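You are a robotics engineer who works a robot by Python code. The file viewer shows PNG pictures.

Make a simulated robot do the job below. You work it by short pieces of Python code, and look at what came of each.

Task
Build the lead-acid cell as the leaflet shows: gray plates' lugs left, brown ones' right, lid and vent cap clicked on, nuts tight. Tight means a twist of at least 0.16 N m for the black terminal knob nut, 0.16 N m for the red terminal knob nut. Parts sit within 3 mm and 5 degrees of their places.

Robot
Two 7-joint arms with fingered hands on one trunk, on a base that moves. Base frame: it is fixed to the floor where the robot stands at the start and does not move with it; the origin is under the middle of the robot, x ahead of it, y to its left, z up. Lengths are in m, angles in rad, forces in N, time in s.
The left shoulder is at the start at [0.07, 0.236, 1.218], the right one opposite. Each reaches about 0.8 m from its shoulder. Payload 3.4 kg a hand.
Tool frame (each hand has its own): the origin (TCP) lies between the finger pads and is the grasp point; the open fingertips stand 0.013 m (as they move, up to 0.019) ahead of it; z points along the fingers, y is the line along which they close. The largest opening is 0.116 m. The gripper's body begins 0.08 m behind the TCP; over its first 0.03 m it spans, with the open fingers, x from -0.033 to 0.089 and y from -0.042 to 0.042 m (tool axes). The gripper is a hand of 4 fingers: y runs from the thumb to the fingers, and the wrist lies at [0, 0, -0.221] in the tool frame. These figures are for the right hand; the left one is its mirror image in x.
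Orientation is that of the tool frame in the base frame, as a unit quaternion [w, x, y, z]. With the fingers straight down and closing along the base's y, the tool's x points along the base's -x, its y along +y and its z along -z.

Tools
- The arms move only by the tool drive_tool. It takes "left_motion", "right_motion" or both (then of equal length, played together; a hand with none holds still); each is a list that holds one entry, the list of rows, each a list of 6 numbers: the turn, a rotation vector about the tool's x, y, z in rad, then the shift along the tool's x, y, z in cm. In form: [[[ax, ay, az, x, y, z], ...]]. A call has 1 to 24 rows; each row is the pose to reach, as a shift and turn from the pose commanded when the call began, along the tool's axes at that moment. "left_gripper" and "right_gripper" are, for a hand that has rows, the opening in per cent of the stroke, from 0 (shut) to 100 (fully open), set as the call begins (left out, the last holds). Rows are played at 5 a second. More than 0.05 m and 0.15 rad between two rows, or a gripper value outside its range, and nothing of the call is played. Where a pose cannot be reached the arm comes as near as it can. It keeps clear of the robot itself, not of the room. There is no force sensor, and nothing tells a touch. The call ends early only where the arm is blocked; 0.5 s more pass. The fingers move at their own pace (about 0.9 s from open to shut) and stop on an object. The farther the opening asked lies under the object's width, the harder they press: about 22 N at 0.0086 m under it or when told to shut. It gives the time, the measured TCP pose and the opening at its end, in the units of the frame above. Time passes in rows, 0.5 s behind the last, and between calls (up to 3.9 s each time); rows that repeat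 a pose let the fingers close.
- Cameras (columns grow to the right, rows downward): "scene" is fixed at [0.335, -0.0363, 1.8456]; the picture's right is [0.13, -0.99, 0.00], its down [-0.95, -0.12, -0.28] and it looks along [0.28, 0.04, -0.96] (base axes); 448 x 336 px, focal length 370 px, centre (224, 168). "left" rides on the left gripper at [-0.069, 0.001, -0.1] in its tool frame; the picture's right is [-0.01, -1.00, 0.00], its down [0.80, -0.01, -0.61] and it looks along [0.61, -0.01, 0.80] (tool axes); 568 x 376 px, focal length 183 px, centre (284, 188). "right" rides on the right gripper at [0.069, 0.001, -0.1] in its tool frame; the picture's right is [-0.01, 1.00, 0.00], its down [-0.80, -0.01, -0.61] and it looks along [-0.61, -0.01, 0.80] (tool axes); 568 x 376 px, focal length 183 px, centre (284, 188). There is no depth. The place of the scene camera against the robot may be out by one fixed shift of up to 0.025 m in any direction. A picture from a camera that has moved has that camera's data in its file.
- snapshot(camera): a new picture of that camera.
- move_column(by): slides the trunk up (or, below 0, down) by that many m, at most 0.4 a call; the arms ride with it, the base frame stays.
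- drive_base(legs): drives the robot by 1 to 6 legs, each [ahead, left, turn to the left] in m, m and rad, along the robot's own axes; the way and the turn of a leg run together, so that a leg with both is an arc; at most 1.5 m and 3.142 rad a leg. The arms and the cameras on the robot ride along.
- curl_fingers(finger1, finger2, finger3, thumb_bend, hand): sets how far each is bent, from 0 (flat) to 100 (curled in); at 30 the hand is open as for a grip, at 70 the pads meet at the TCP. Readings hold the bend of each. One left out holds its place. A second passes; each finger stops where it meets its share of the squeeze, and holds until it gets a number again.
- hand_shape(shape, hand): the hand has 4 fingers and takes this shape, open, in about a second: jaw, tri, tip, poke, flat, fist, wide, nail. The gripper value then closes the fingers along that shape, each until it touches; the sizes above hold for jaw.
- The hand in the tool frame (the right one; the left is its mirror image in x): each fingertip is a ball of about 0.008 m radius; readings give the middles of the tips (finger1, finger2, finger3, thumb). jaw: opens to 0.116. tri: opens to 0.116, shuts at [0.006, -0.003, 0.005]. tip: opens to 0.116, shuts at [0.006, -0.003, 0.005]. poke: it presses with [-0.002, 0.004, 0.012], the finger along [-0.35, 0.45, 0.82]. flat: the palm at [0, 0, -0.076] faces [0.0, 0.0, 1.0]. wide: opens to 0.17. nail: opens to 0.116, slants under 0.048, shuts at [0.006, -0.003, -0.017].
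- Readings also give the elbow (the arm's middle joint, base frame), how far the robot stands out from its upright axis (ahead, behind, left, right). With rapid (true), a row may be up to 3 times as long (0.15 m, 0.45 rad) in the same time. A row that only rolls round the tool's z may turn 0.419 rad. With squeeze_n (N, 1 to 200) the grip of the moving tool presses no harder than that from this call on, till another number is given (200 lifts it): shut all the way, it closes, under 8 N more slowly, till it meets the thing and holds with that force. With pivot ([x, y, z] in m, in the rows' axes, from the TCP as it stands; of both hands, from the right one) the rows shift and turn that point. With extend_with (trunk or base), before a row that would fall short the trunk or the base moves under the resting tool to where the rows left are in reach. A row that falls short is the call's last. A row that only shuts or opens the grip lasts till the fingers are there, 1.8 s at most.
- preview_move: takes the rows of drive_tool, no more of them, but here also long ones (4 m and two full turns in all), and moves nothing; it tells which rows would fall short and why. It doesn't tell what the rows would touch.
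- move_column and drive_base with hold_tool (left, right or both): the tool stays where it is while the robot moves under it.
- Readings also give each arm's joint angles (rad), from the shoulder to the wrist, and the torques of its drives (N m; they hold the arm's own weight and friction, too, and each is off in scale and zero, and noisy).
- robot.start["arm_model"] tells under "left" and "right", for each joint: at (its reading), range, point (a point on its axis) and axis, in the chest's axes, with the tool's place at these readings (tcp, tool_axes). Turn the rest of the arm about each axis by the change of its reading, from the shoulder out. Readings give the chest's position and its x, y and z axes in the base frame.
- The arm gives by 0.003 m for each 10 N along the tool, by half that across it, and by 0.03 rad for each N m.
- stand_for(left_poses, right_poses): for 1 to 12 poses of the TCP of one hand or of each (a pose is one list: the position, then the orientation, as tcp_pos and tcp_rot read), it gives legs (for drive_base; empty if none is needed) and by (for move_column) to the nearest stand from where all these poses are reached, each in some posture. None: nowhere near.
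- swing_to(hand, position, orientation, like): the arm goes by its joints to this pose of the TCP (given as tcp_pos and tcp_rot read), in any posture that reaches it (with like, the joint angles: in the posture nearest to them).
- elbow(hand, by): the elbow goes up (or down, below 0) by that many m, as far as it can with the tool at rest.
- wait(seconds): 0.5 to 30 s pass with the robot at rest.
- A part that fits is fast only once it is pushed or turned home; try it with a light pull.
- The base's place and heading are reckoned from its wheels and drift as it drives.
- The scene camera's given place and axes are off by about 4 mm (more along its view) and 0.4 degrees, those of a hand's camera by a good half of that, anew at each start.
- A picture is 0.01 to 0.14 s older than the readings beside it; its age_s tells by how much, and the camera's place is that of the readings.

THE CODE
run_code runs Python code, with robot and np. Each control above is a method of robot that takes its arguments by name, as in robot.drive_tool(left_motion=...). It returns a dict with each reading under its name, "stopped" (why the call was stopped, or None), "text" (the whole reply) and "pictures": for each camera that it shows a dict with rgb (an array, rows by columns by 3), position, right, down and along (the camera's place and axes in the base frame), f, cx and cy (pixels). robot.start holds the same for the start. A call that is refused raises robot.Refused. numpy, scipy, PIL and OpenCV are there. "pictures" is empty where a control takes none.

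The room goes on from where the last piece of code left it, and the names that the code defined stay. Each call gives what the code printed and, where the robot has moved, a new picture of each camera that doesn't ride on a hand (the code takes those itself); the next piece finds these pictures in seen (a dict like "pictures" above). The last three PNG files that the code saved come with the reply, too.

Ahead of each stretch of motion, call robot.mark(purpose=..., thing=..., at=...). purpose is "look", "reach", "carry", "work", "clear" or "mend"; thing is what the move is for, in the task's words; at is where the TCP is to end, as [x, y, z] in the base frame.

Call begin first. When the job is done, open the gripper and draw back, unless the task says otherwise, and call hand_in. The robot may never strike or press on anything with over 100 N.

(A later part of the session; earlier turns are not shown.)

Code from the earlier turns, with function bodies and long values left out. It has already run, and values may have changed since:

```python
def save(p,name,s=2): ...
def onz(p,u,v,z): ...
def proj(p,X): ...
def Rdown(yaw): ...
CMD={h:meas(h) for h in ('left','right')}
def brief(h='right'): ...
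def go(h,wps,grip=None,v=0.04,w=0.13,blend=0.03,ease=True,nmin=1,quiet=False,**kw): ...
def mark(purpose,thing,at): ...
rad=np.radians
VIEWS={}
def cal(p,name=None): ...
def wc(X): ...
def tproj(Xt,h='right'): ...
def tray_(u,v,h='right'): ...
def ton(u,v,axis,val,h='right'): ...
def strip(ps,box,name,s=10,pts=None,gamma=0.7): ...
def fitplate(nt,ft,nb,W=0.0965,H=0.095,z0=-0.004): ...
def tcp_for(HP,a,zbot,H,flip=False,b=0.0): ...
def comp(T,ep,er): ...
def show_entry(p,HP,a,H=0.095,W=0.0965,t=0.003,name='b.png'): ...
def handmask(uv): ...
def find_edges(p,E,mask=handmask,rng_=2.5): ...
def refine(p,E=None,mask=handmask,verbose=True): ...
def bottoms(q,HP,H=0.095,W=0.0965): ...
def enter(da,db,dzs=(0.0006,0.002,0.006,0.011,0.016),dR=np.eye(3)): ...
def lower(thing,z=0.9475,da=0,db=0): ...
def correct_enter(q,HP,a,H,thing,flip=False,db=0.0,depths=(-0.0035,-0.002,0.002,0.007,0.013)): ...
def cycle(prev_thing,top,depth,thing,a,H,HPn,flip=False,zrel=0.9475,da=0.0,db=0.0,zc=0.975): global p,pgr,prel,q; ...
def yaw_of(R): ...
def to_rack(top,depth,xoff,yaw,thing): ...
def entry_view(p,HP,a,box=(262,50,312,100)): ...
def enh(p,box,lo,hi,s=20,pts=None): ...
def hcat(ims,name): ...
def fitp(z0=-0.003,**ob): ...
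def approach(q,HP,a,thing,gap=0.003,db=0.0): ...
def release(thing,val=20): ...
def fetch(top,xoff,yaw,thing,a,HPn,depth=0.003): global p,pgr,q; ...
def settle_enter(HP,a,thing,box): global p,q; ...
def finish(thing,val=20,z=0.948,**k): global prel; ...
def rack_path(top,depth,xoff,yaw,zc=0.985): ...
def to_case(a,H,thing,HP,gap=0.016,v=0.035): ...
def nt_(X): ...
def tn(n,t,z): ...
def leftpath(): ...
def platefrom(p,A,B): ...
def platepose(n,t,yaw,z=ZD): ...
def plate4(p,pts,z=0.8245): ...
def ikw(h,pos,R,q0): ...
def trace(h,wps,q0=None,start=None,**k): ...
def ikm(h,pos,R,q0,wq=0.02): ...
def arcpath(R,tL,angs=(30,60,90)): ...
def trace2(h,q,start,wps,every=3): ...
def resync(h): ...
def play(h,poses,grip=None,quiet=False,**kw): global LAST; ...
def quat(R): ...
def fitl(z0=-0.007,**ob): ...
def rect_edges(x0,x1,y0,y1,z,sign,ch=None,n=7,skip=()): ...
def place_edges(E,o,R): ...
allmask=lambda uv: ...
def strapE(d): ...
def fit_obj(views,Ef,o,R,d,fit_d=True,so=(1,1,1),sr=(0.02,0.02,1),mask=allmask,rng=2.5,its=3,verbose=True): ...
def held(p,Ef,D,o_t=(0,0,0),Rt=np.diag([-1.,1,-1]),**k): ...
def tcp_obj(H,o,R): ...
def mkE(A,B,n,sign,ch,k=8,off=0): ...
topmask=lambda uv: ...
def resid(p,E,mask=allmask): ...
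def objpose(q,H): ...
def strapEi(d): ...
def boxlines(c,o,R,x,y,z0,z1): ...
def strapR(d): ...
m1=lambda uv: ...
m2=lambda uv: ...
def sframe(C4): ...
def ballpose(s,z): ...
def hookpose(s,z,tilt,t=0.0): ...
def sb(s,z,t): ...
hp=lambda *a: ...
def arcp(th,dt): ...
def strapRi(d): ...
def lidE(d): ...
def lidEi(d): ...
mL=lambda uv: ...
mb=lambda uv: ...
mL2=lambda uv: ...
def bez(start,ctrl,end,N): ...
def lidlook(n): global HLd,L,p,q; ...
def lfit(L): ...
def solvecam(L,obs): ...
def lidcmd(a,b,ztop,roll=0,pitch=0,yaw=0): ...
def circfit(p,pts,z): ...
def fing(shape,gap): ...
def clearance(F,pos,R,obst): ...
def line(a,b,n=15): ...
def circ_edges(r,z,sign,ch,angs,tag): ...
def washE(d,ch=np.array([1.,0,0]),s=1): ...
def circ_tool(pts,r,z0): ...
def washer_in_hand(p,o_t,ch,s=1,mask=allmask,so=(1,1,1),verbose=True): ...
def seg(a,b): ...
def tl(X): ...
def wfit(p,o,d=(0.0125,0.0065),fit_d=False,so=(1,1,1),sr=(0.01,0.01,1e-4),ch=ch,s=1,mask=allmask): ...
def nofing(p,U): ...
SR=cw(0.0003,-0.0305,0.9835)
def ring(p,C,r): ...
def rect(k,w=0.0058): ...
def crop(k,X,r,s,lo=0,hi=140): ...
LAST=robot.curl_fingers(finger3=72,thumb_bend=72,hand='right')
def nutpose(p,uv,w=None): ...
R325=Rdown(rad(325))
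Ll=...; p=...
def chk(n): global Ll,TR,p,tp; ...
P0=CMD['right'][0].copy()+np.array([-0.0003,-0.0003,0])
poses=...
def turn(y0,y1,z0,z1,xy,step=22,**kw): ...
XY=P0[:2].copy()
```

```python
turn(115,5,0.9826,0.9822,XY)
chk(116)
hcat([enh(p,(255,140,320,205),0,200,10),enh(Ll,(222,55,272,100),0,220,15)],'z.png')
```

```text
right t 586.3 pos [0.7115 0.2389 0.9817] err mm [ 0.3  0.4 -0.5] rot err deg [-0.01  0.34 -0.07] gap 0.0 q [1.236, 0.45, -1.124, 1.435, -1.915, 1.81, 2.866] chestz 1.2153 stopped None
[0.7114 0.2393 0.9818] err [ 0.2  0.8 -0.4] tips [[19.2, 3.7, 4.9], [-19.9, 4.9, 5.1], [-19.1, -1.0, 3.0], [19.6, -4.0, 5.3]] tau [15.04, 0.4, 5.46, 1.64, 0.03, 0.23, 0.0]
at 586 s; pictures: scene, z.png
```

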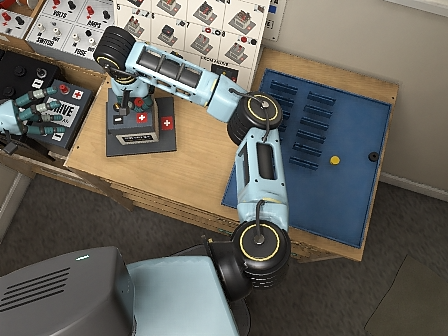

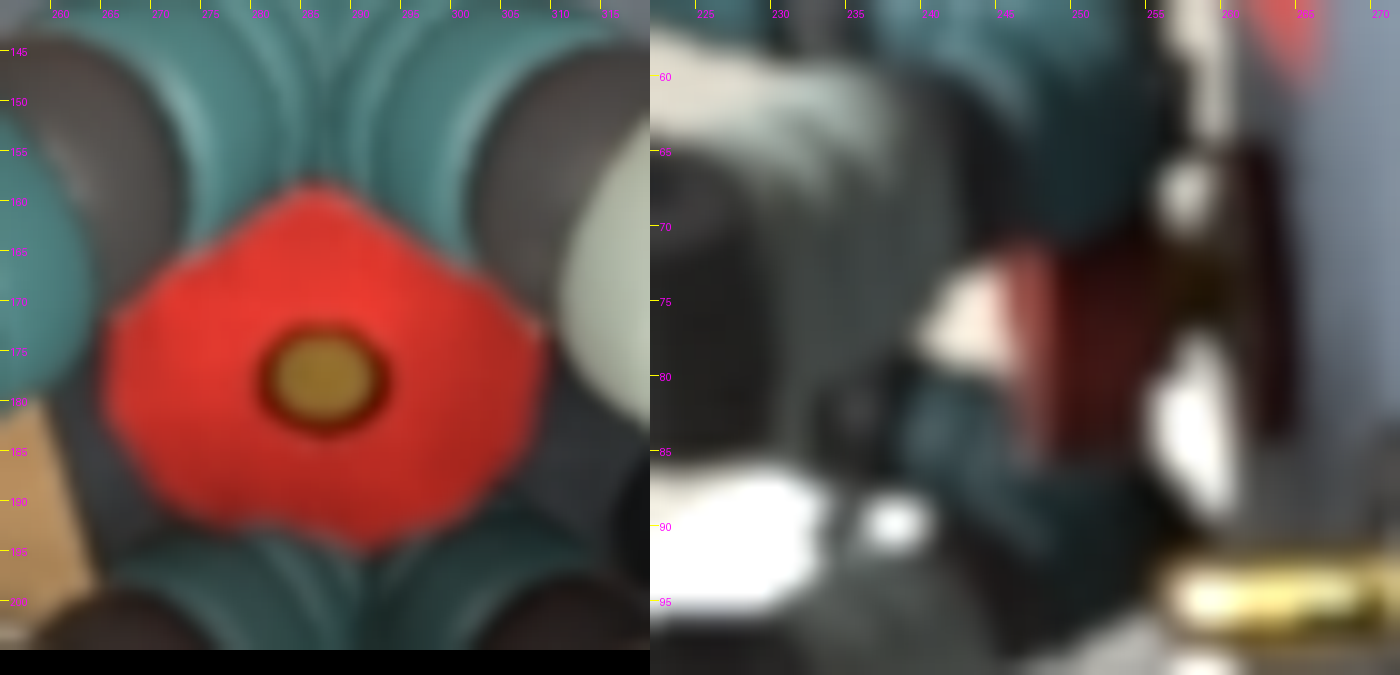

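```python
XY=XY-np.array([0.0,0.0004])
def wind(y0,y1,z0,z1,xy,g=None,pre=0,step=23.5,**kw):
    # roll about the vertical from yaw y0 to y1; split so that no call turns more than 175 deg
    n=int(np.ceil(abs(y1-y0)/step))+1
    s=np.r_[0.5,np.ones(n-2),0.5];s=np.cumsum(s)/s.sum();s=np.r_[np.zeros(pre),s]
    return [(np.r_[xy,z0+(z1-z0)*t],Rdown(rad(y0+(y1-y0)*t))) for t in s]
def rollrows(y0,ys,p0,ps):
    R0=Rdown(rad(y0));rows=[]
    for y,P in zip(ys,ps):
        rows.append([0,0,float(-rad(y-y0))]+[float(x) for x in (R0.T@(P-p0))*100])
    return rows
n=15;s=np.r_[0.6,np.ones(n-2),0.6];s=np.cumsum(s)/s.sum()
rows=rollrows(5,5+333*s,CMD['right'][0],[CMD['right'][0]]*n)
print(np.round(rows[-1],3),np.max(np.abs(np.diff([r[2] for r in rows]))))
print(robot.preview_move(right_motion=[rows])['text'])
```

```text
[ 0.     0.    -5.812  0.     0.     0.   ] 0.4092920006437417
every row is in reach
right fingertips at the last pose, as now bent (base frame): [[0.695, 0.25, 0.976], [0.731, 0.236, 0.976], [0.729, 0.231, 0.978], [0.691, 0.243, 0.976]]
at 586 s; pictures: scene
```

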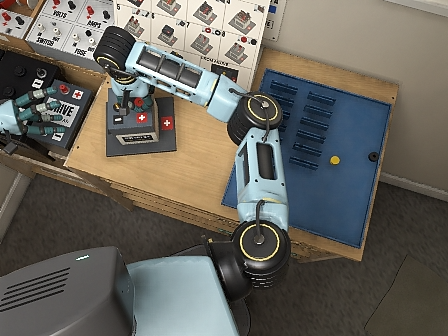

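```python
def roll(y0,y1,P1,g=None,pre=0,**kw):
    global LAST
    n=int(np.ceil(abs(rad(y1-y0))/0.41+0.8));s=np.r_[0.6,np.ones(n-2),0.6];s=np.r_[np.zeros(pre),np.cumsum(s)/s.sum()]
    p0=CMD['right'][0];rows=rollrows(y0,y0+(y1-y0)*s,p0,[p0+(np.array(P1)-p0)*t for t in s])
    a=dict(right_motion=[rows])
    if g is not None:a['right_gripper']=float(g)
    LAST=robot.drive_tool(**a,**kw);CMD['right']=(np.array(P1,float),Rdown(rad(y1)))
    if LAST['stopped'] or 'out of reach' in LAST['text']:
        print('STOPPED',LAST['stopped'],LAST['text'][:600]);resync('right')
    brief('right')
mark('work','red terminal knob nut',np.r_[XY,0.9825])
try:
    roll(5,337,np.r_[XY,0.9825],g=11,pre=1)
except robot.Refused as e: print('refused',e)
chk(117)
hcat([enh(p,(255,140,320,205),0,200,10),enh(Ll,(222,55,272,100),0,220,15)],'z.png')
```

```text
right t 590.8 pos [0.7126 0.2397 0.981 ] err mm [ 1.4  1.6 -1.5] rot err deg [-0.25 -0.07 -0.32] gap 0.0135 q [1.45, 0.506, -1.436, 1.438, -1.689, 1.635, -2.88] chestz 1.216 stopped None
[0.7126 0.24   0.9814] err [ 1.4  1.9 -1.1] tips [[19.2, 13.6, 5.3], [-18.9, 14.5, 5.4], [-19.2, -14.3, 4.7], [19.5, -15.0, 4.2]] tau [17.79, 0.53, 6.4, 1.24, -0.06, 0.22, -0.02]
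at 591 s; pictures: scene, z.png
```

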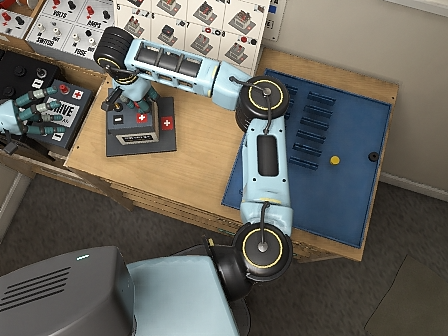

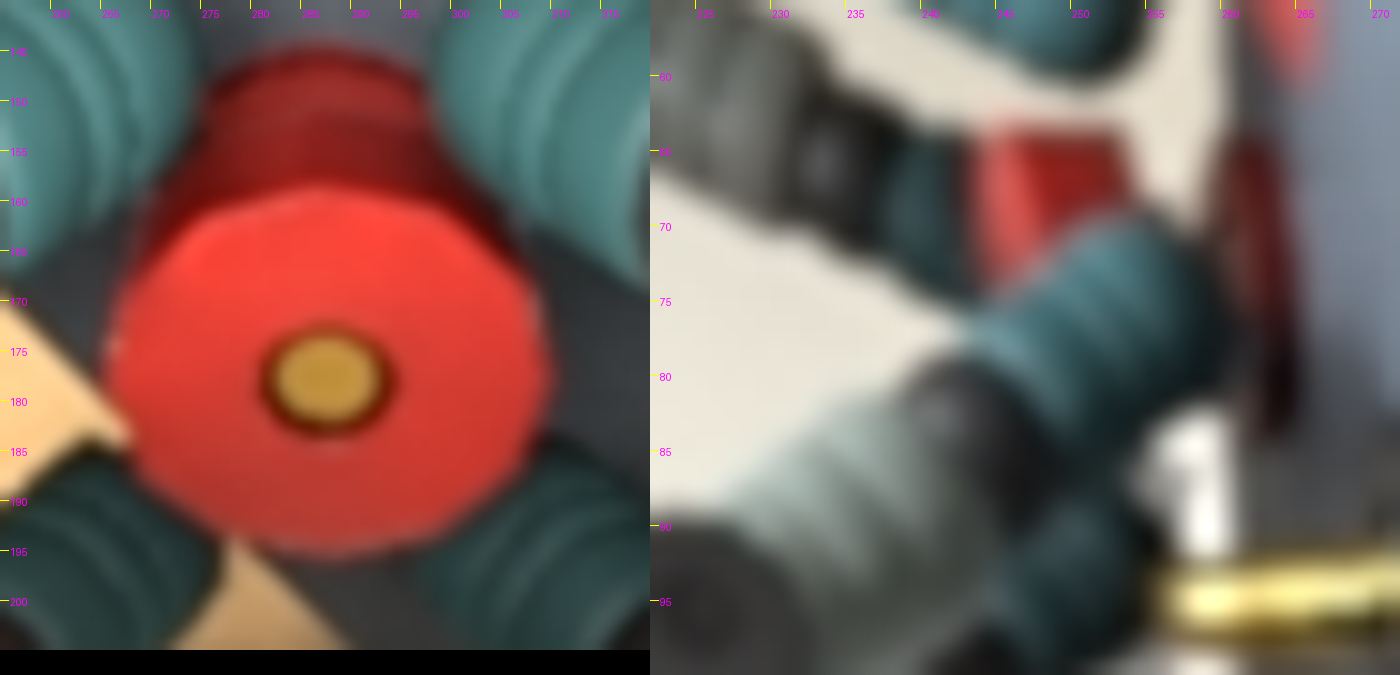

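```python
roll(337,5,np.r_[XY,0.9812],g=0,pre=1,squeeze_n=200)
chk(118)
hcat([enh(p,(255,140,320,205),0,200,10),enh(Ll,(222,55,272,100),0,220,15)],'z.png')
```

```text
right t 594.8 pos [0.7116 0.2379 0.9794] err mm [ 0.4 -0.2 -1.8] rot err deg [-0.12  0.11 -0.07] gap 0.0001 q [1.227, 0.454, -1.124, 1.443, -1.923, 1.806, 2.871] chestz 1.2161 stopped None
[0.7112 0.2387 0.98  ] err [-0.   0.7 -1.2] tips [[19.4, 2.3, 2.7], [-19.1, 4.6, 3.6], [-18.9, -0.9, 2.8], [20.1, -4.5, 3.5]] tau [16.95, 0.97, 5.94, 2.7, 0.25, 0.41, 0.0]
at 595 s; pictures: scene, z.png
```

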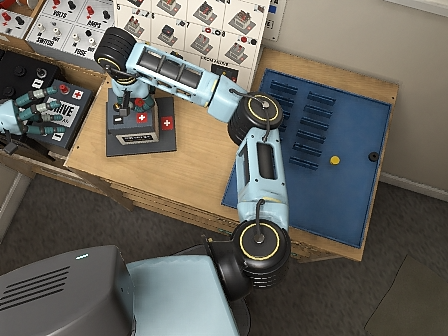

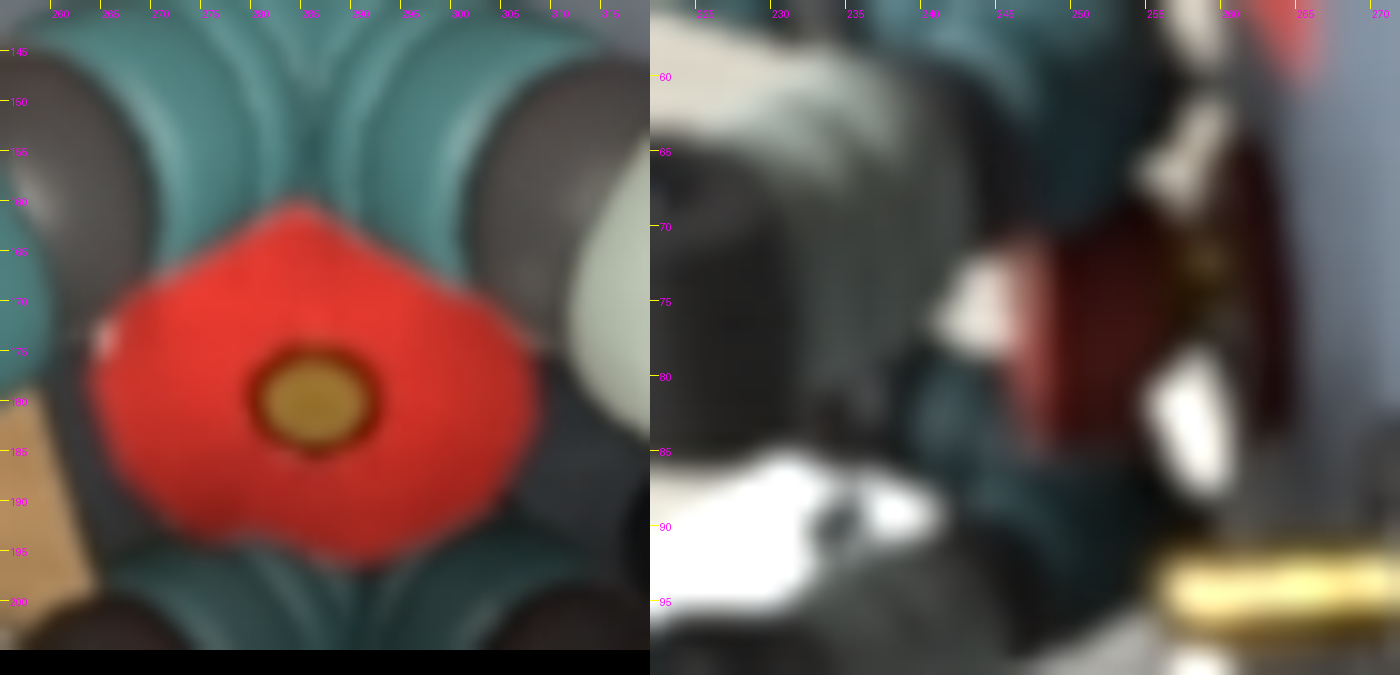

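```python
def prof(k,v0,v1,u0,u1,c=None):
    a=np.array(VIEWS[k]['rgb'],float)[v0:v1,u0:u1];a=a.mean(0);return a.mean(1) if c is None else a[:,c]
for k in ('L114','L116','L117','L118'):
    print(k,'top',np.round(prof(k,74,77,242,252,1)).astype(int),'bot',np.round(prof(k,81,84,251,264,1)).astype(int))
import cv2
def shift(k1,k2,box):
    g=lambda k:np.array(VIEWS[k]['rgb'],np.float32).mean(2)[box[1]:box[3],box[0]:box[2]].copy()
    W=np.eye(2,3,dtype=np.float32)
    cc,W=cv2.findTransformECC(g(k1),g(k2),W,cv2.MOTION_TRANSLATION,(3,100,1e-6),None,1);return np.round(W[:,2],2),round(cc,3)
for k in ('L113','L114','L116','L117','L118'):
    print(k,'case label',shift('L102',k,(315,18,400,60)),'plate minus',shift('L102',k,(370,85,402,128)),'table screw',shift('L102',k,(512,105,545,132)),'leaflet',shift('L102',k,(255,170,310,215)),'lid',shift('L102',k,(268,45,300,110)))
save(VIEWS['L118'],'l.png',2)
```

```text
L114 top [194 188 159 108  77  62  38  22  20  21] bot [ 30  26  23  55 124 181 198 191 164 113  66  38  17]
L116 top [180 199 187 137  83  65  44  18  13  15] bot [ 18  19  20  43 109 184 228 227 194 129  64  31  15]
L117 top [ 94  86  94 103 103 100  98  97  99  96] bot [ 40  34  31  32  43  66  95 117 112  84  60  38  18]
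L118 top [149 183 187 160 115  79  47  18  13  15] bot [ 16  16  18  41 106 180 223 223 182 113  51  23  15]
L113 case label (array([-0.5 , -0.04], dtype=float32), 0.985) plate minus (array([-0.58, -0.25], dtype=float32), 0.995) table screw (array([-1.81, -0.44], dtype=float32), 0.859) leaflet (array([-0.03, -0.27], dtype=float32), 0.941) lid (array([-0.23, -0.34], dtype=float32), 0.947)
L114 case label (array([-0.55,  0.15], dtype=float32), 0.993) plate minus (array([-0.61, -0.1 ], dtype=float32), 0.998) table screw (array([-2. , -0.3], dtype=float32), 0.942) leaflet (array([-0.  , -0.23], dtype=float32), 0.944) lid (array([-0.24, -0.15], dtype=float32), 0.957)
L116 case label (array([-0.39, -0.08], dtype=float32), 0.989) plate minus (array([-0.47, -0.28], dtype=float32), 0.985) table screw (array([-1.59, -0.56], dtype=float32), 0.996) leaflet (array([-0.  , -0.26], dtype=float32), 0.948) lid (array([-0.18, -0.36], dtype=float32), 0.946)
L117 case label (array([-0.31, -0.24], dtype=float32), 0.984) plate minus (array([-0.43, -0.35], dtype=float32), 0.985) table screw (array([-1.27, -0.69], dtype=float32), 0.968) leaflet (array([-0.07, -0.28], dtype=float32), 0.948) lid (array([-0.23, -0.53], dtype=float32), 0.944)
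L118 case label (array([-0.5 , -0.62], dtype=float32), 0.987) plate minus (array([-0.53, -0.58], dtype=float32), 0.996) table screw (array([-1.05, -1.02], dtype=float32), 0.998) leaflet (array([-0.19, -0.28], dtype=float32), 0.918) lid (array([-0.51, -0.81], dtype=float32), 0.968)
at 595 s; pictures: l.png
```

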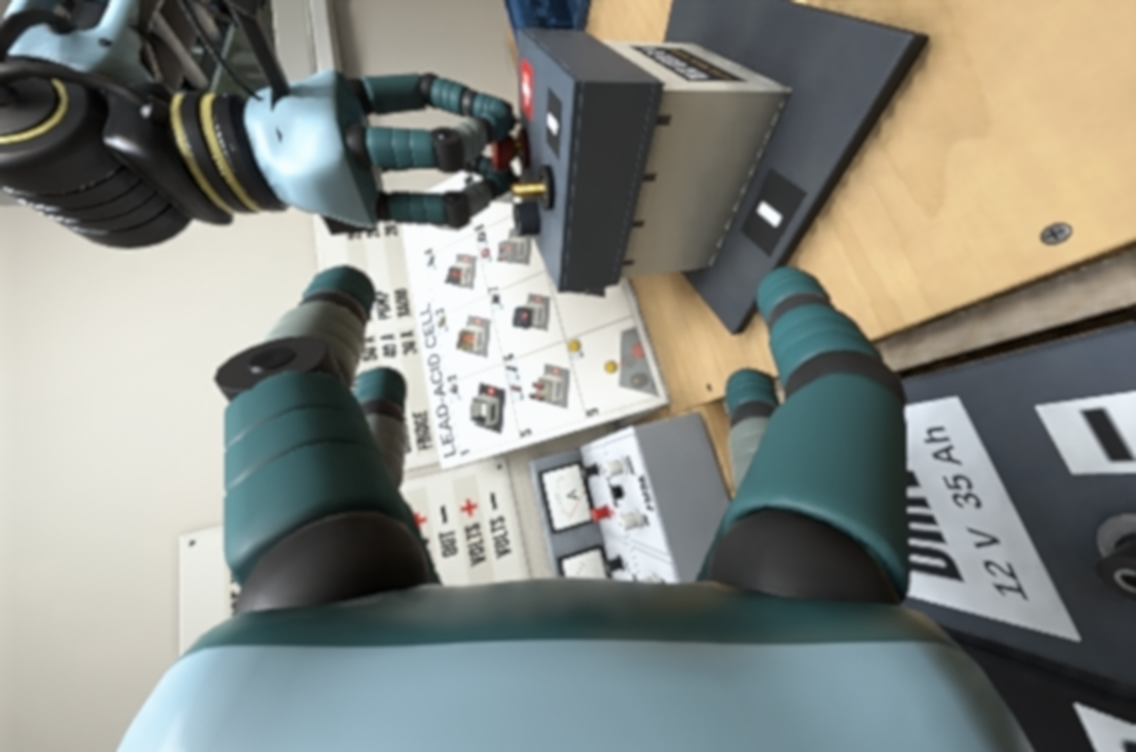

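```python
roll(5,337,np.r_[XY-[0.0005,0.0005],0.9825],g=11,pre=1)
chk(119)
def nut_h(k,ch_n=np.array([1.,0,0]),s_n=1,Rn=0.0135,S=None):
    q=cal(VIEWS[k]);S=SR if S is None else S
    o,_,d=fit_obj([q],lambda d:circ_edges(d[0],0,-1,np.array([0,1.,0]),range(0,360,20),'s'),onz(q,287.6,178.2+(0.9814-q['te'][0][2])*850,0.9835),np.eye(3),[0.0033],so=(1,1,1e-6),sr=(1e-5,1e-5,1e-5),verbose=False)
    return q,o,d
for k in ('R117','R119'):
    q,o,d=nut_h(k);print(k,o,d,proj(q,o))
hcat([enh(VIEWS['R117'],(260,140,315,200),0,200,12),enh(VIEWS['R119'],(260,140,315,200),0,200,12)],'z.png')
hcat([enh(VIEWS['L117'],(235,55,272,100),0,220,15),enh(VIEWS['L119'],(235,55,272,100),0,220,15)],'z2.png')
```

```text
right t 599.3 pos [0.7105 0.2381 0.9803] err mm [-0.2  0.5 -2.2] rot err deg [-0.11  0.02 -0.07] gap 0.0131 q [1.447, 0.515, -1.436, 1.45, -1.689, 1.63, -2.876] chestz 1.2176 stopped None
[0.7105 0.2384 0.9807] err [-0.2  0.8 -1.8] tips [[19.0, 15.3, 4.9], [-18.6, 14.9, 4.8], [-19.2, -13.7, 4.7], [18.5, -14.5, 4.0]] tau [17.66, 0.21, 6.56, 0.48, 0.03, 0.23, 0.02]
R117 [0.7122 0.2403 0.9835] [0.003] [287.6908 177.9759]
R119 [0.7114 0.2402 0.9835] [0.003] [290.7102 179.3468]
at 599 s; pictures: scene, z.png, z2.png
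```

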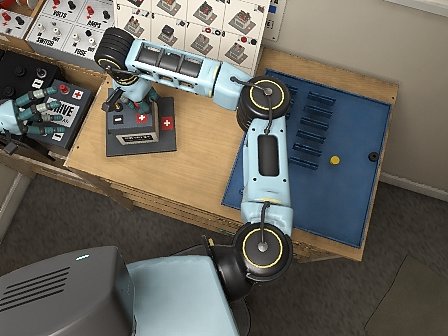

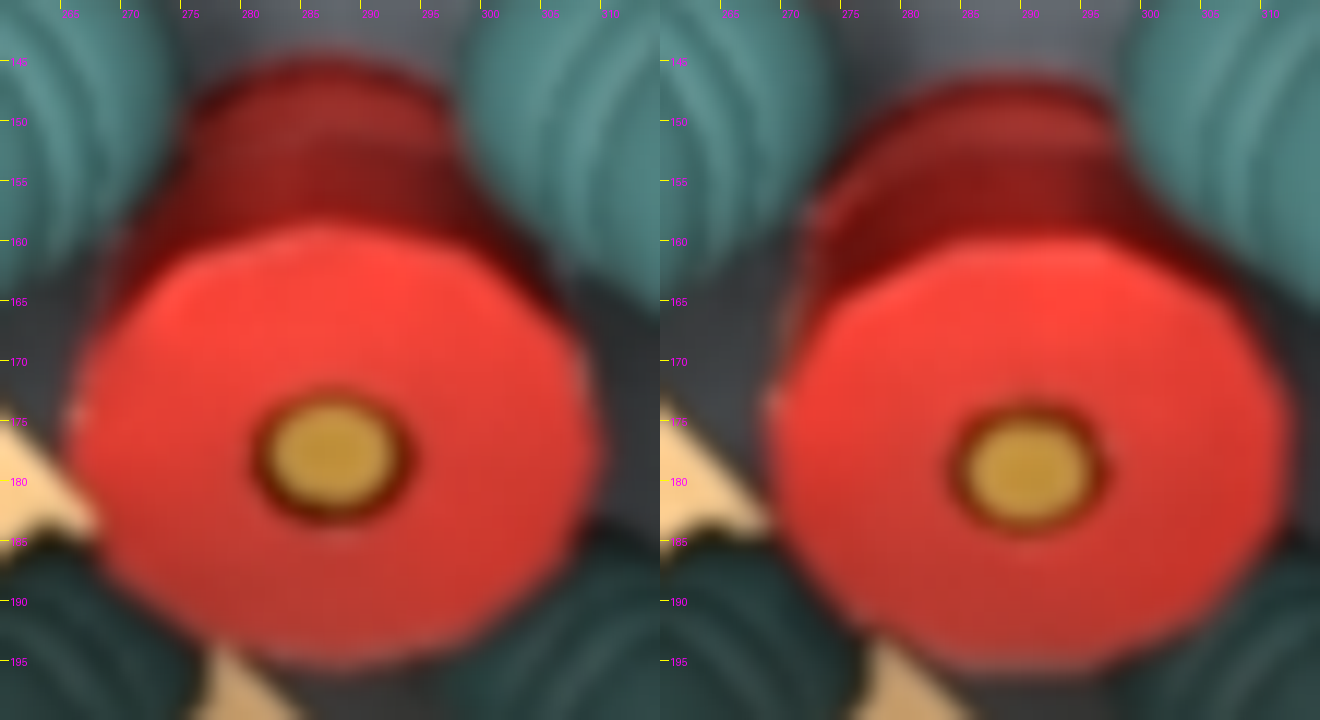

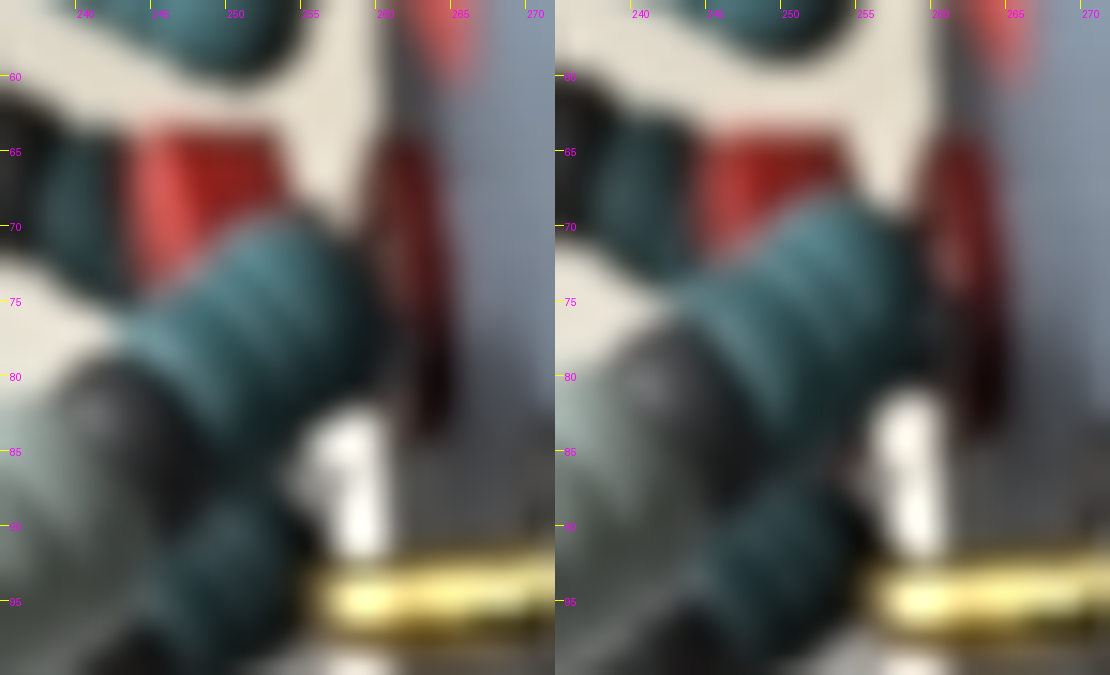

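```python
XY=np.array([0.7114,0.2384])
roll(337,157,np.r_[XY,0.9812],g=0,pre=1)
chk(120)
hcat([enh(p,(255,140,320,205),0,200,10),enh(Ll,(222,55,272,100),0,220,15)],'z.png')
```

```text
right t 602.1 pos [0.7123 0.2397 0.979 ] err mm [ 0.9  1.3 -2.2] rot err deg [-0.09  0.14 -0.18] gap 0.0 q [1.351, 0.492, -1.3, 1.44, -1.785, 1.705, 0.244] chestz 1.2162 stopped None
[0.7129 0.24   0.9789] err [ 1.5  1.6 -2.3] tips [[18.7, 3.1, 3.2], [-19.0, 7.0, 4.0], [-18.5, 0.6, 2.3], [20.3, -3.3, 1.3]] tau [18.06, 1.84, 6.38, 1.74, -0.18, 0.5, 0.02]
at 602 s; pictures: scene, z.png
```

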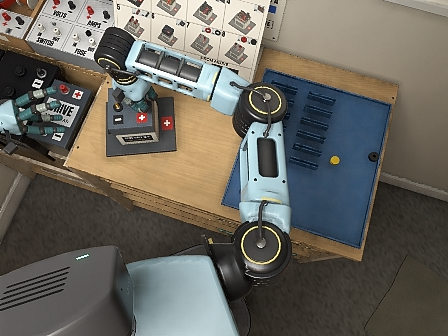

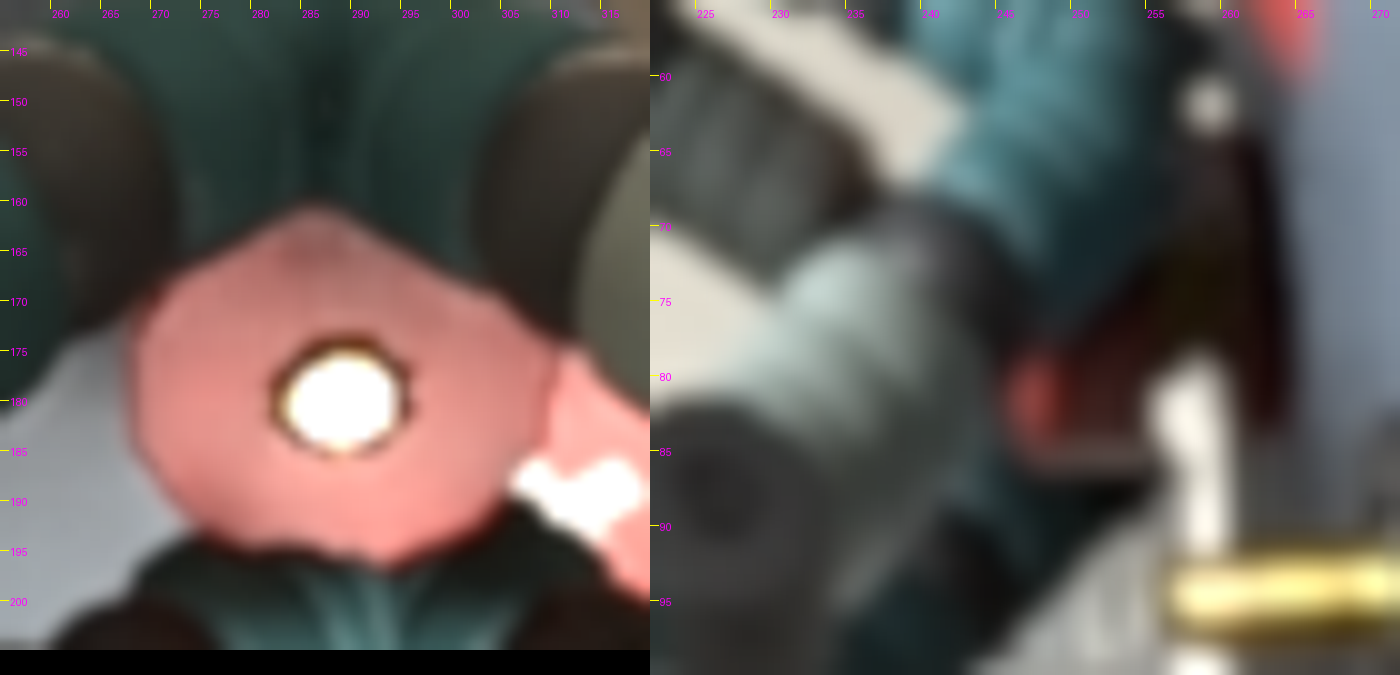

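```python
roll(157,5,np.r_[XY-[0.0003,0.0003],0.9795])
chk(121)
hcat([enh(p,(255,140,320,205),0,200,10),enh(Ll,(222,55,272,100),0,220,15)],'z.png')
```

```text
right t 604.3 pos [0.7121 0.2381 0.9766] err mm [ 1.   0.  -2.9] rot err deg [-0.    0.11 -0.07] gap 0.0 q [1.236, 0.457, -1.136, 1.443, -1.913, 1.796, 2.871] chestz 1.2161 stopped None
[0.7122 0.2385 0.9785] err [ 1.1  0.4 -1. ] tips [[18.7, 3.1, 3.2], [-19.0, 7.0, 4.0], [-18.4, 1.6, 1.4], [20.3, -3.3, 1.3]] tau [17.6, 0.37, 6.28, 1.88, 0.03, 0.16, 0.03]
at 604 s; pictures: scene, z.png
```

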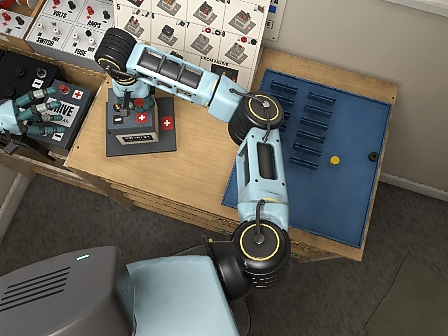

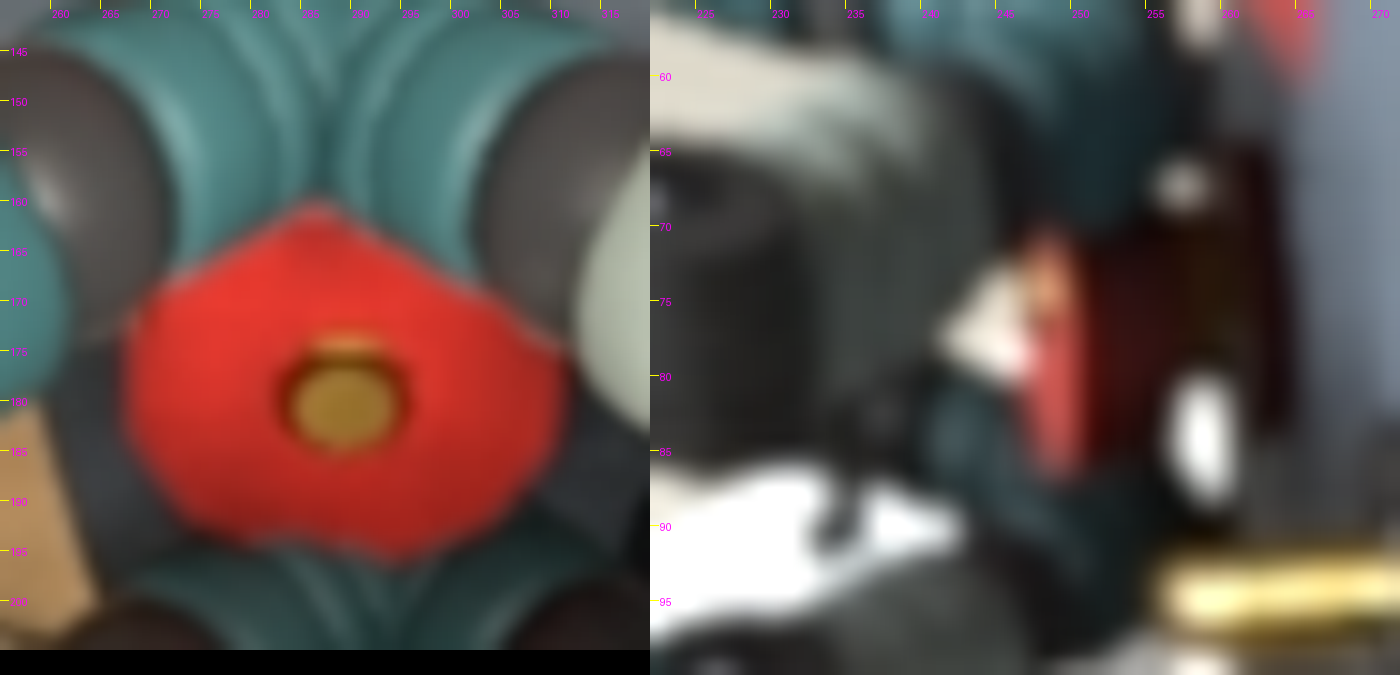

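```python
roll(5,337,np.r_[XY-[0.0003,0.0003],0.9805],g=11,pre=1)
chk(122)
ims=[enh(p,(255,140,320,205),0,200,8),enh(Ll,(235,55,272,100),0,220,12)]
roll(337,247,np.r_[XY-[0.0003,0.0003],0.9790],g=0,pre=1)
chk(123)
hcat(ims,'z1.png')
hcat([enh(p,(255,140,320,205),0,200,10),enh(Ll,(222,55,272,100),0,220,15)],'z.png')
def casecheck(k):
    print(k,'case label',shift('L102',k,(315,18,400,60))[0],'plate minus',shift('L102',k,(370,85,402,128))[0],'plate corner',shift('L102',k,(445,8,475,38))[0],'table screw',shift('L102',k,(512,105,545,132))[0],'leaflet',shift('L102',k,(255,170,310,215))[0])
casecheck('L123')
```

```text
right t 608.8 pos [0.7108 0.2379 0.9786] err mm [-0.3 -0.2 -1.9] rot err deg [-0.25 -0.07 -0.18] gap 0.0122 q [1.45, 0.51, -1.442, 1.442, -1.686, 1.628, -2.88] chestz 1.2162 stopped None
[0.7113 0.2389 0.9799] err [ 0.2  0.8 -0.6] tips [[18.9, 15.2, 4.8], [-19.2, 14.0, 4.8], [-18.5, -15.8, 5.6], [19.9, -14.5, 5.8]] tau [17.55, 0.87, 6.31, 0.71, 0.05, 0.17, 0.0]
right t 610.8 pos [0.7117 0.2391 0.9779] err mm [ 0.6  1.  -1.1] rot err deg [-0.22  0.13 -0.1 ] gap 0.0 q [1.414, 0.503, -1.393, 1.436, -1.723, 1.653, -1.319] chestz 1.2156 stopped None
[0.7121 0.2402 0.9783] err [ 1.   2.1 -0.7] tips [[18.6, 2.8, 3.5], [-19.0, 4.7, 4.8], [-18.1, -1.2, 2.1], [19.6, -4.2, 3.3]] tau [16.83, 0.55, 5.72, 0.69, 0.02, 0.38, 0.03]
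L123 case label [-0.5  -0.12] plate minus [-0.6  -0.33] plate corner [-1.24 -0.03] table screw [-1.78 -0.6 ] leaflet [-0.07 -0.28]
at 611 s; pictures: scene, z1.png, z.png
```

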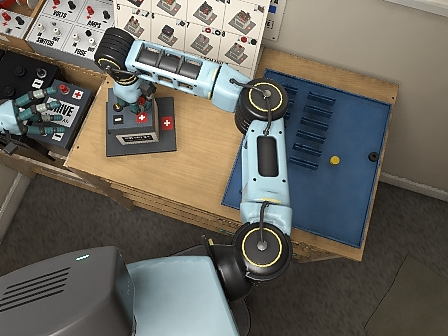

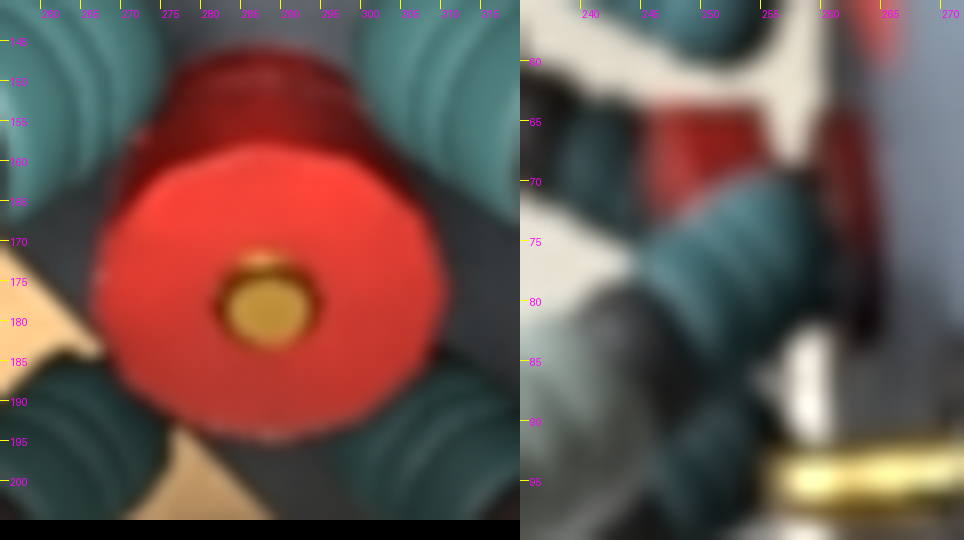

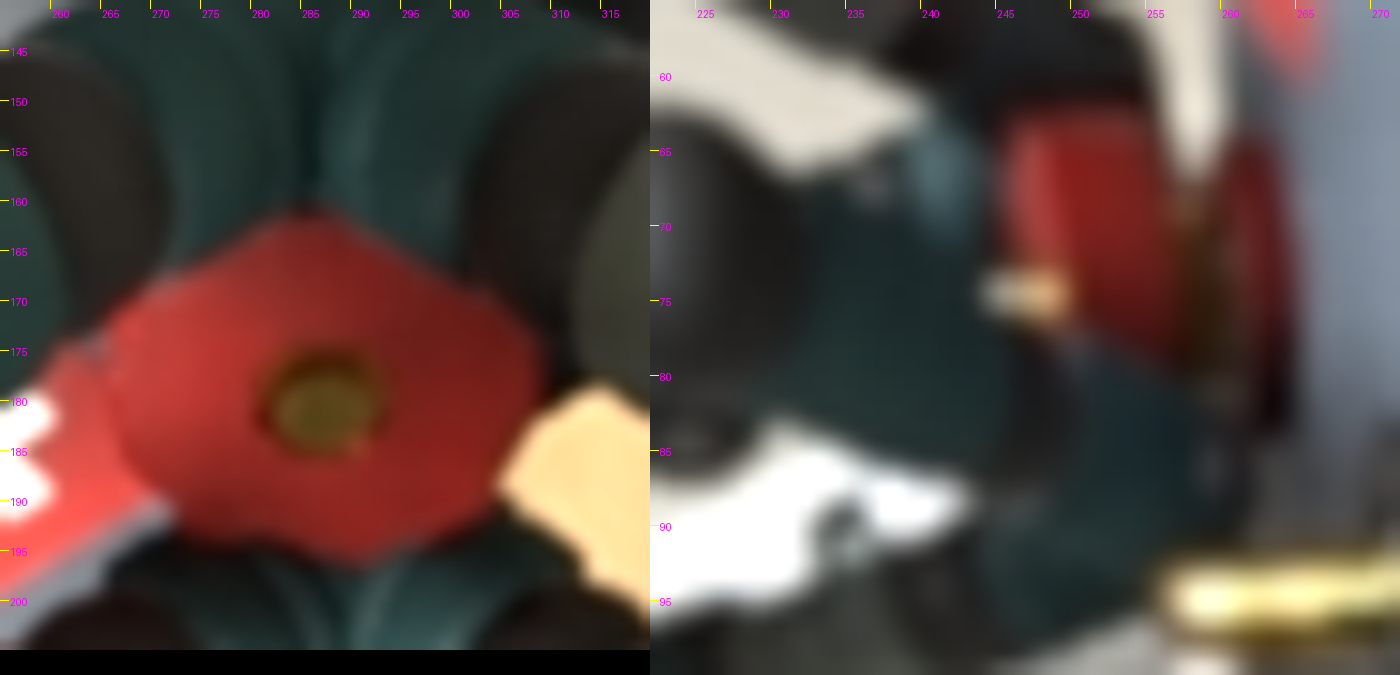

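```python
roll(247,127,np.r_[XY-[0.0006,0.0008],0.9787])
chk(124);casecheck('L124')
hcat([enh(p,(255,140,320,205),0,200,10),enh(Ll,(222,55,272,100),0,220,15)],'z.png')
```

```text
right t 612.6 pos [0.7101 0.2397 0.9783] err mm [-0.7  2.1 -0.4] rot err deg [-0.    0.26 -0.23] gap 0.0 q [1.335, 0.49, -1.278, 1.443, -1.799, 1.716, 0.77] chestz 1.2154 stopped None
[0.7112 0.2398 0.9779] err [ 0.4  2.2 -0.8] tips [[18.6, 2.8, 3.5], [-19.0, 4.7, 4.8], [-19.2, 0.3, 2.1], [20.2, -2.8, 3.2]] tau [16.77, 0.56, 6.39, 1.39, -0.14, 0.48, 0.0]
L124 case label [-0.51 -0.37] plate minus [-0.65 -0.52] plate corner [-1.42 -0.39] table screw [-1.73 -0.94] leaflet [-0.15 -0.38]
at 613 s; pictures: scene, z.png
```

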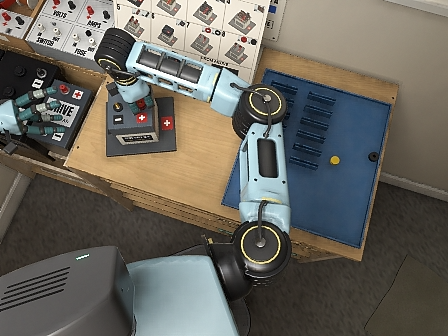

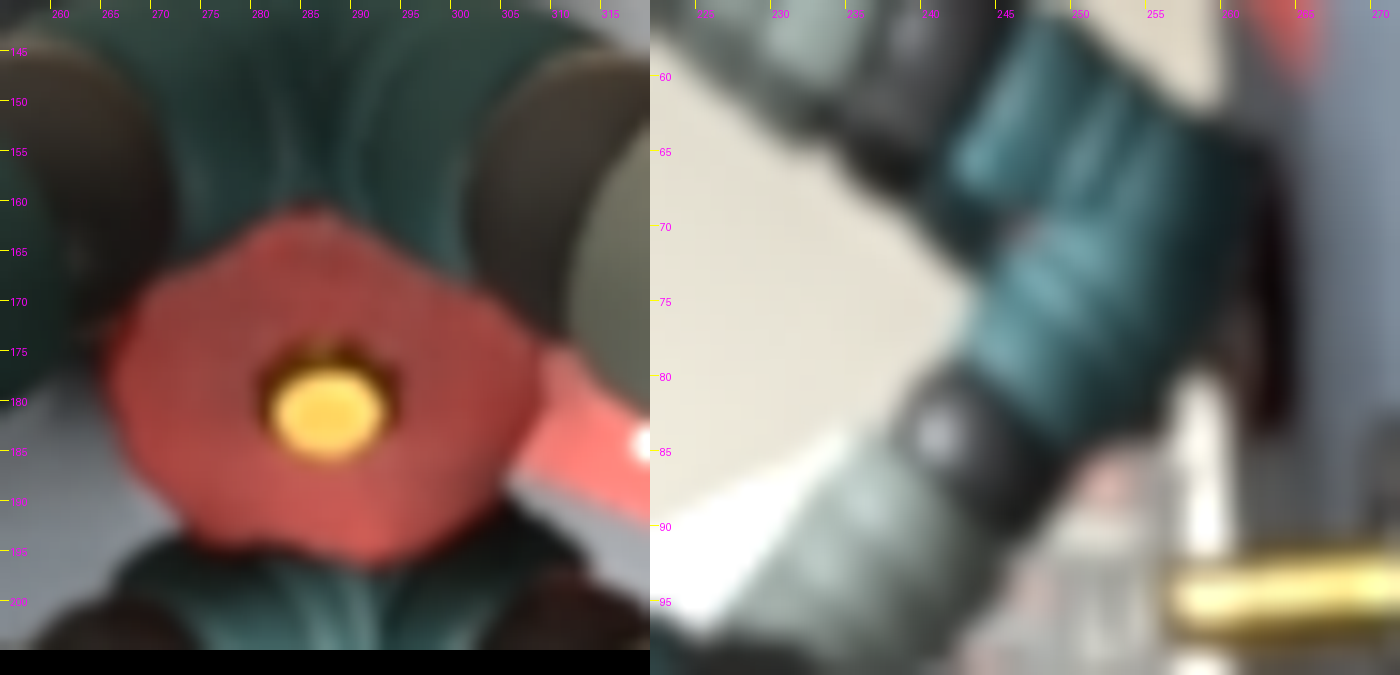

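```python
roll(127,5,np.r_[XY-[0.0006,0.0008],0.9783])
chk(125);casecheck('L125')
hcat([enh(p,(255,140,320,205),0,200,10),enh(Ll,(222,55,272,100),0,220,15)],'z.png')
```

```text
right t 614.5 pos [0.7109 0.2378 0.977 ] err mm [ 0.1  0.2 -1.3] rot err deg [-0.    0.11 -0.19] gap 0.0 q [1.239, 0.463, -1.143, 1.45, -1.908, 1.794, 2.878] chestz 1.2154 stopped None
[0.7104 0.2384 0.9775] err [-0.4  0.8 -0.8] tips [[18.6, 2.8, 3.5], [-19.0, 4.7, 4.8], [-19.2, 0.3, 2.1], [20.2, -2.8, 3.2]] tau [15.58, 0.6, 6.02, 2.36, 0.52, 0.55, 0.02]
L125 case label [-0.63 -0.6 ] plate minus [-0.7 -0.6] plate corner [-1.24 -0.73] table screw [-1.55 -1.05] leaflet [-0.21 -0.35]
at 614 s; pictures: scene, z.png
```

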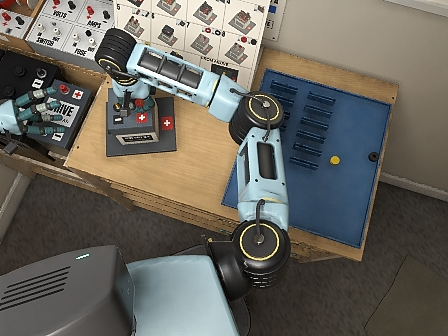

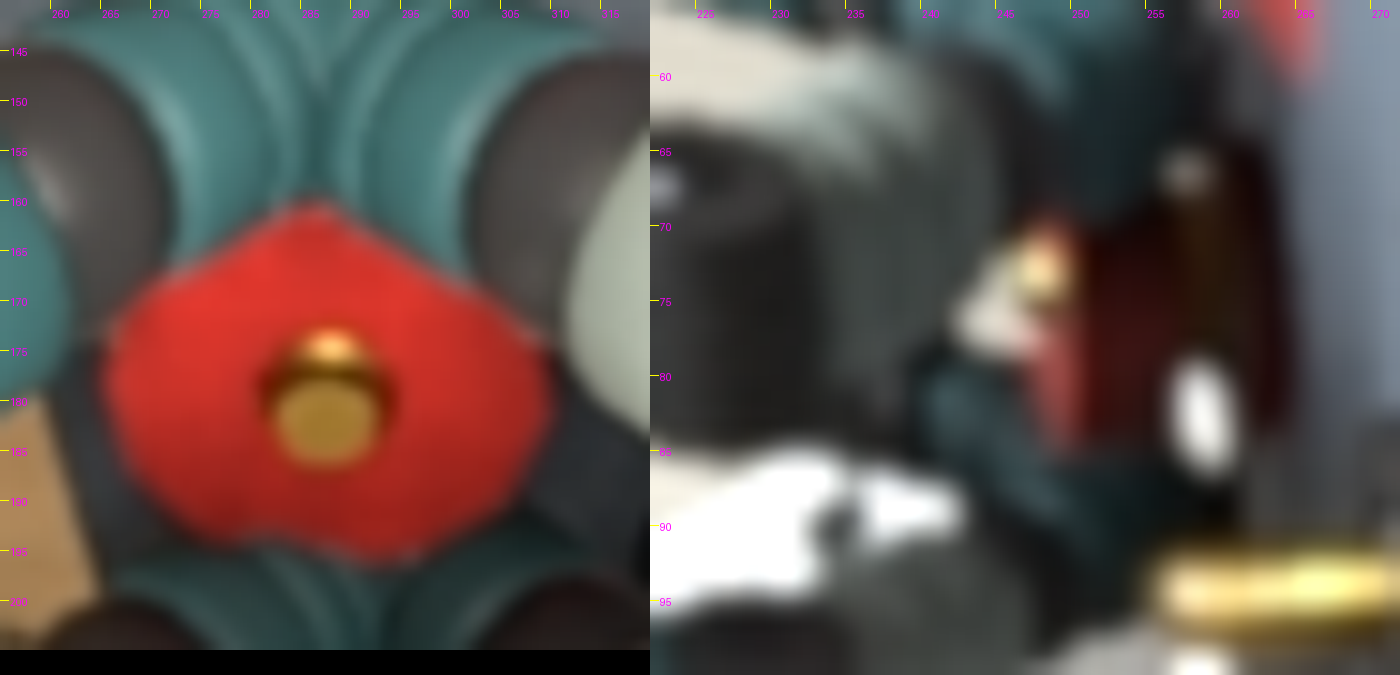

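```python
roll(5,337,np.r_[XY-[0.0003,0.0003],0.9795],g=11,pre=1)
chk(126)
ims=[enh(p,(255,140,320,205),0,200,8),enh(Ll,(235,55,272,100),0,220,12)]
roll(337,247,np.r_[XY-[0.0005,0.0007],0.9780],g=0,pre=1)
chk(127)
hcat(ims,'z1.png')
hcat([enh(p,(255,140,320,205),0,200,10),enh(Ll,(222,55,272,100),0,220,15)],'z.png')
casecheck('L127')
```

```text
right t 618.9 pos [0.7127 0.2385 0.9791] err mm [ 1.6  0.4 -0.4] rot err deg [ 0.02  0.11 -0.18] gap 0.0118 q [1.45, 0.51, -1.442, 1.44, -1.684, 1.625, -2.882] chestz 1.2154 stopped None
[0.7121 0.2392 0.9781] err [ 1.   1.1 -1.4] tips [[19.0, 14.0, 5.1], [-18.7, 15.3, 4.8], [-18.6, -15.1, 5.4], [18.7, -13.8, 5.8]] tau [17.44, 0.69, 6.57, 0.69, 0.06, 0.18, -0.05]
right t 621.2 pos [0.7106 0.2382 0.9776] err mm [-0.3  0.5 -0.4] rot err deg [-0.25  0.38 -0.  ] gap 0.0001 q [1.414, 0.504, -1.395, 1.438, -1.717, 1.655, -1.318] chestz 1.2154 stopped None
[0.7113 0.239  0.9775] err [ 0.4  1.3 -0.5] tips [[18.9, 3.2, 3.8], [-19.4, 3.1, 2.1], [-18.4, -3.0, 4.5], [20.4, -1.8, 2.5]] tau [17.74, 0.23, 6.93, 0.88, -0.02, 0.27, 0.02]
L127 case label [-0.31 -0.31] plate minus [-0.46 -0.38] plate corner [-0.91 -0.38] table screw [-1.16 -0.76] leaflet [-0.1  -0.28]
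at 621 s; pictures: scene, z1.png, z.png
```

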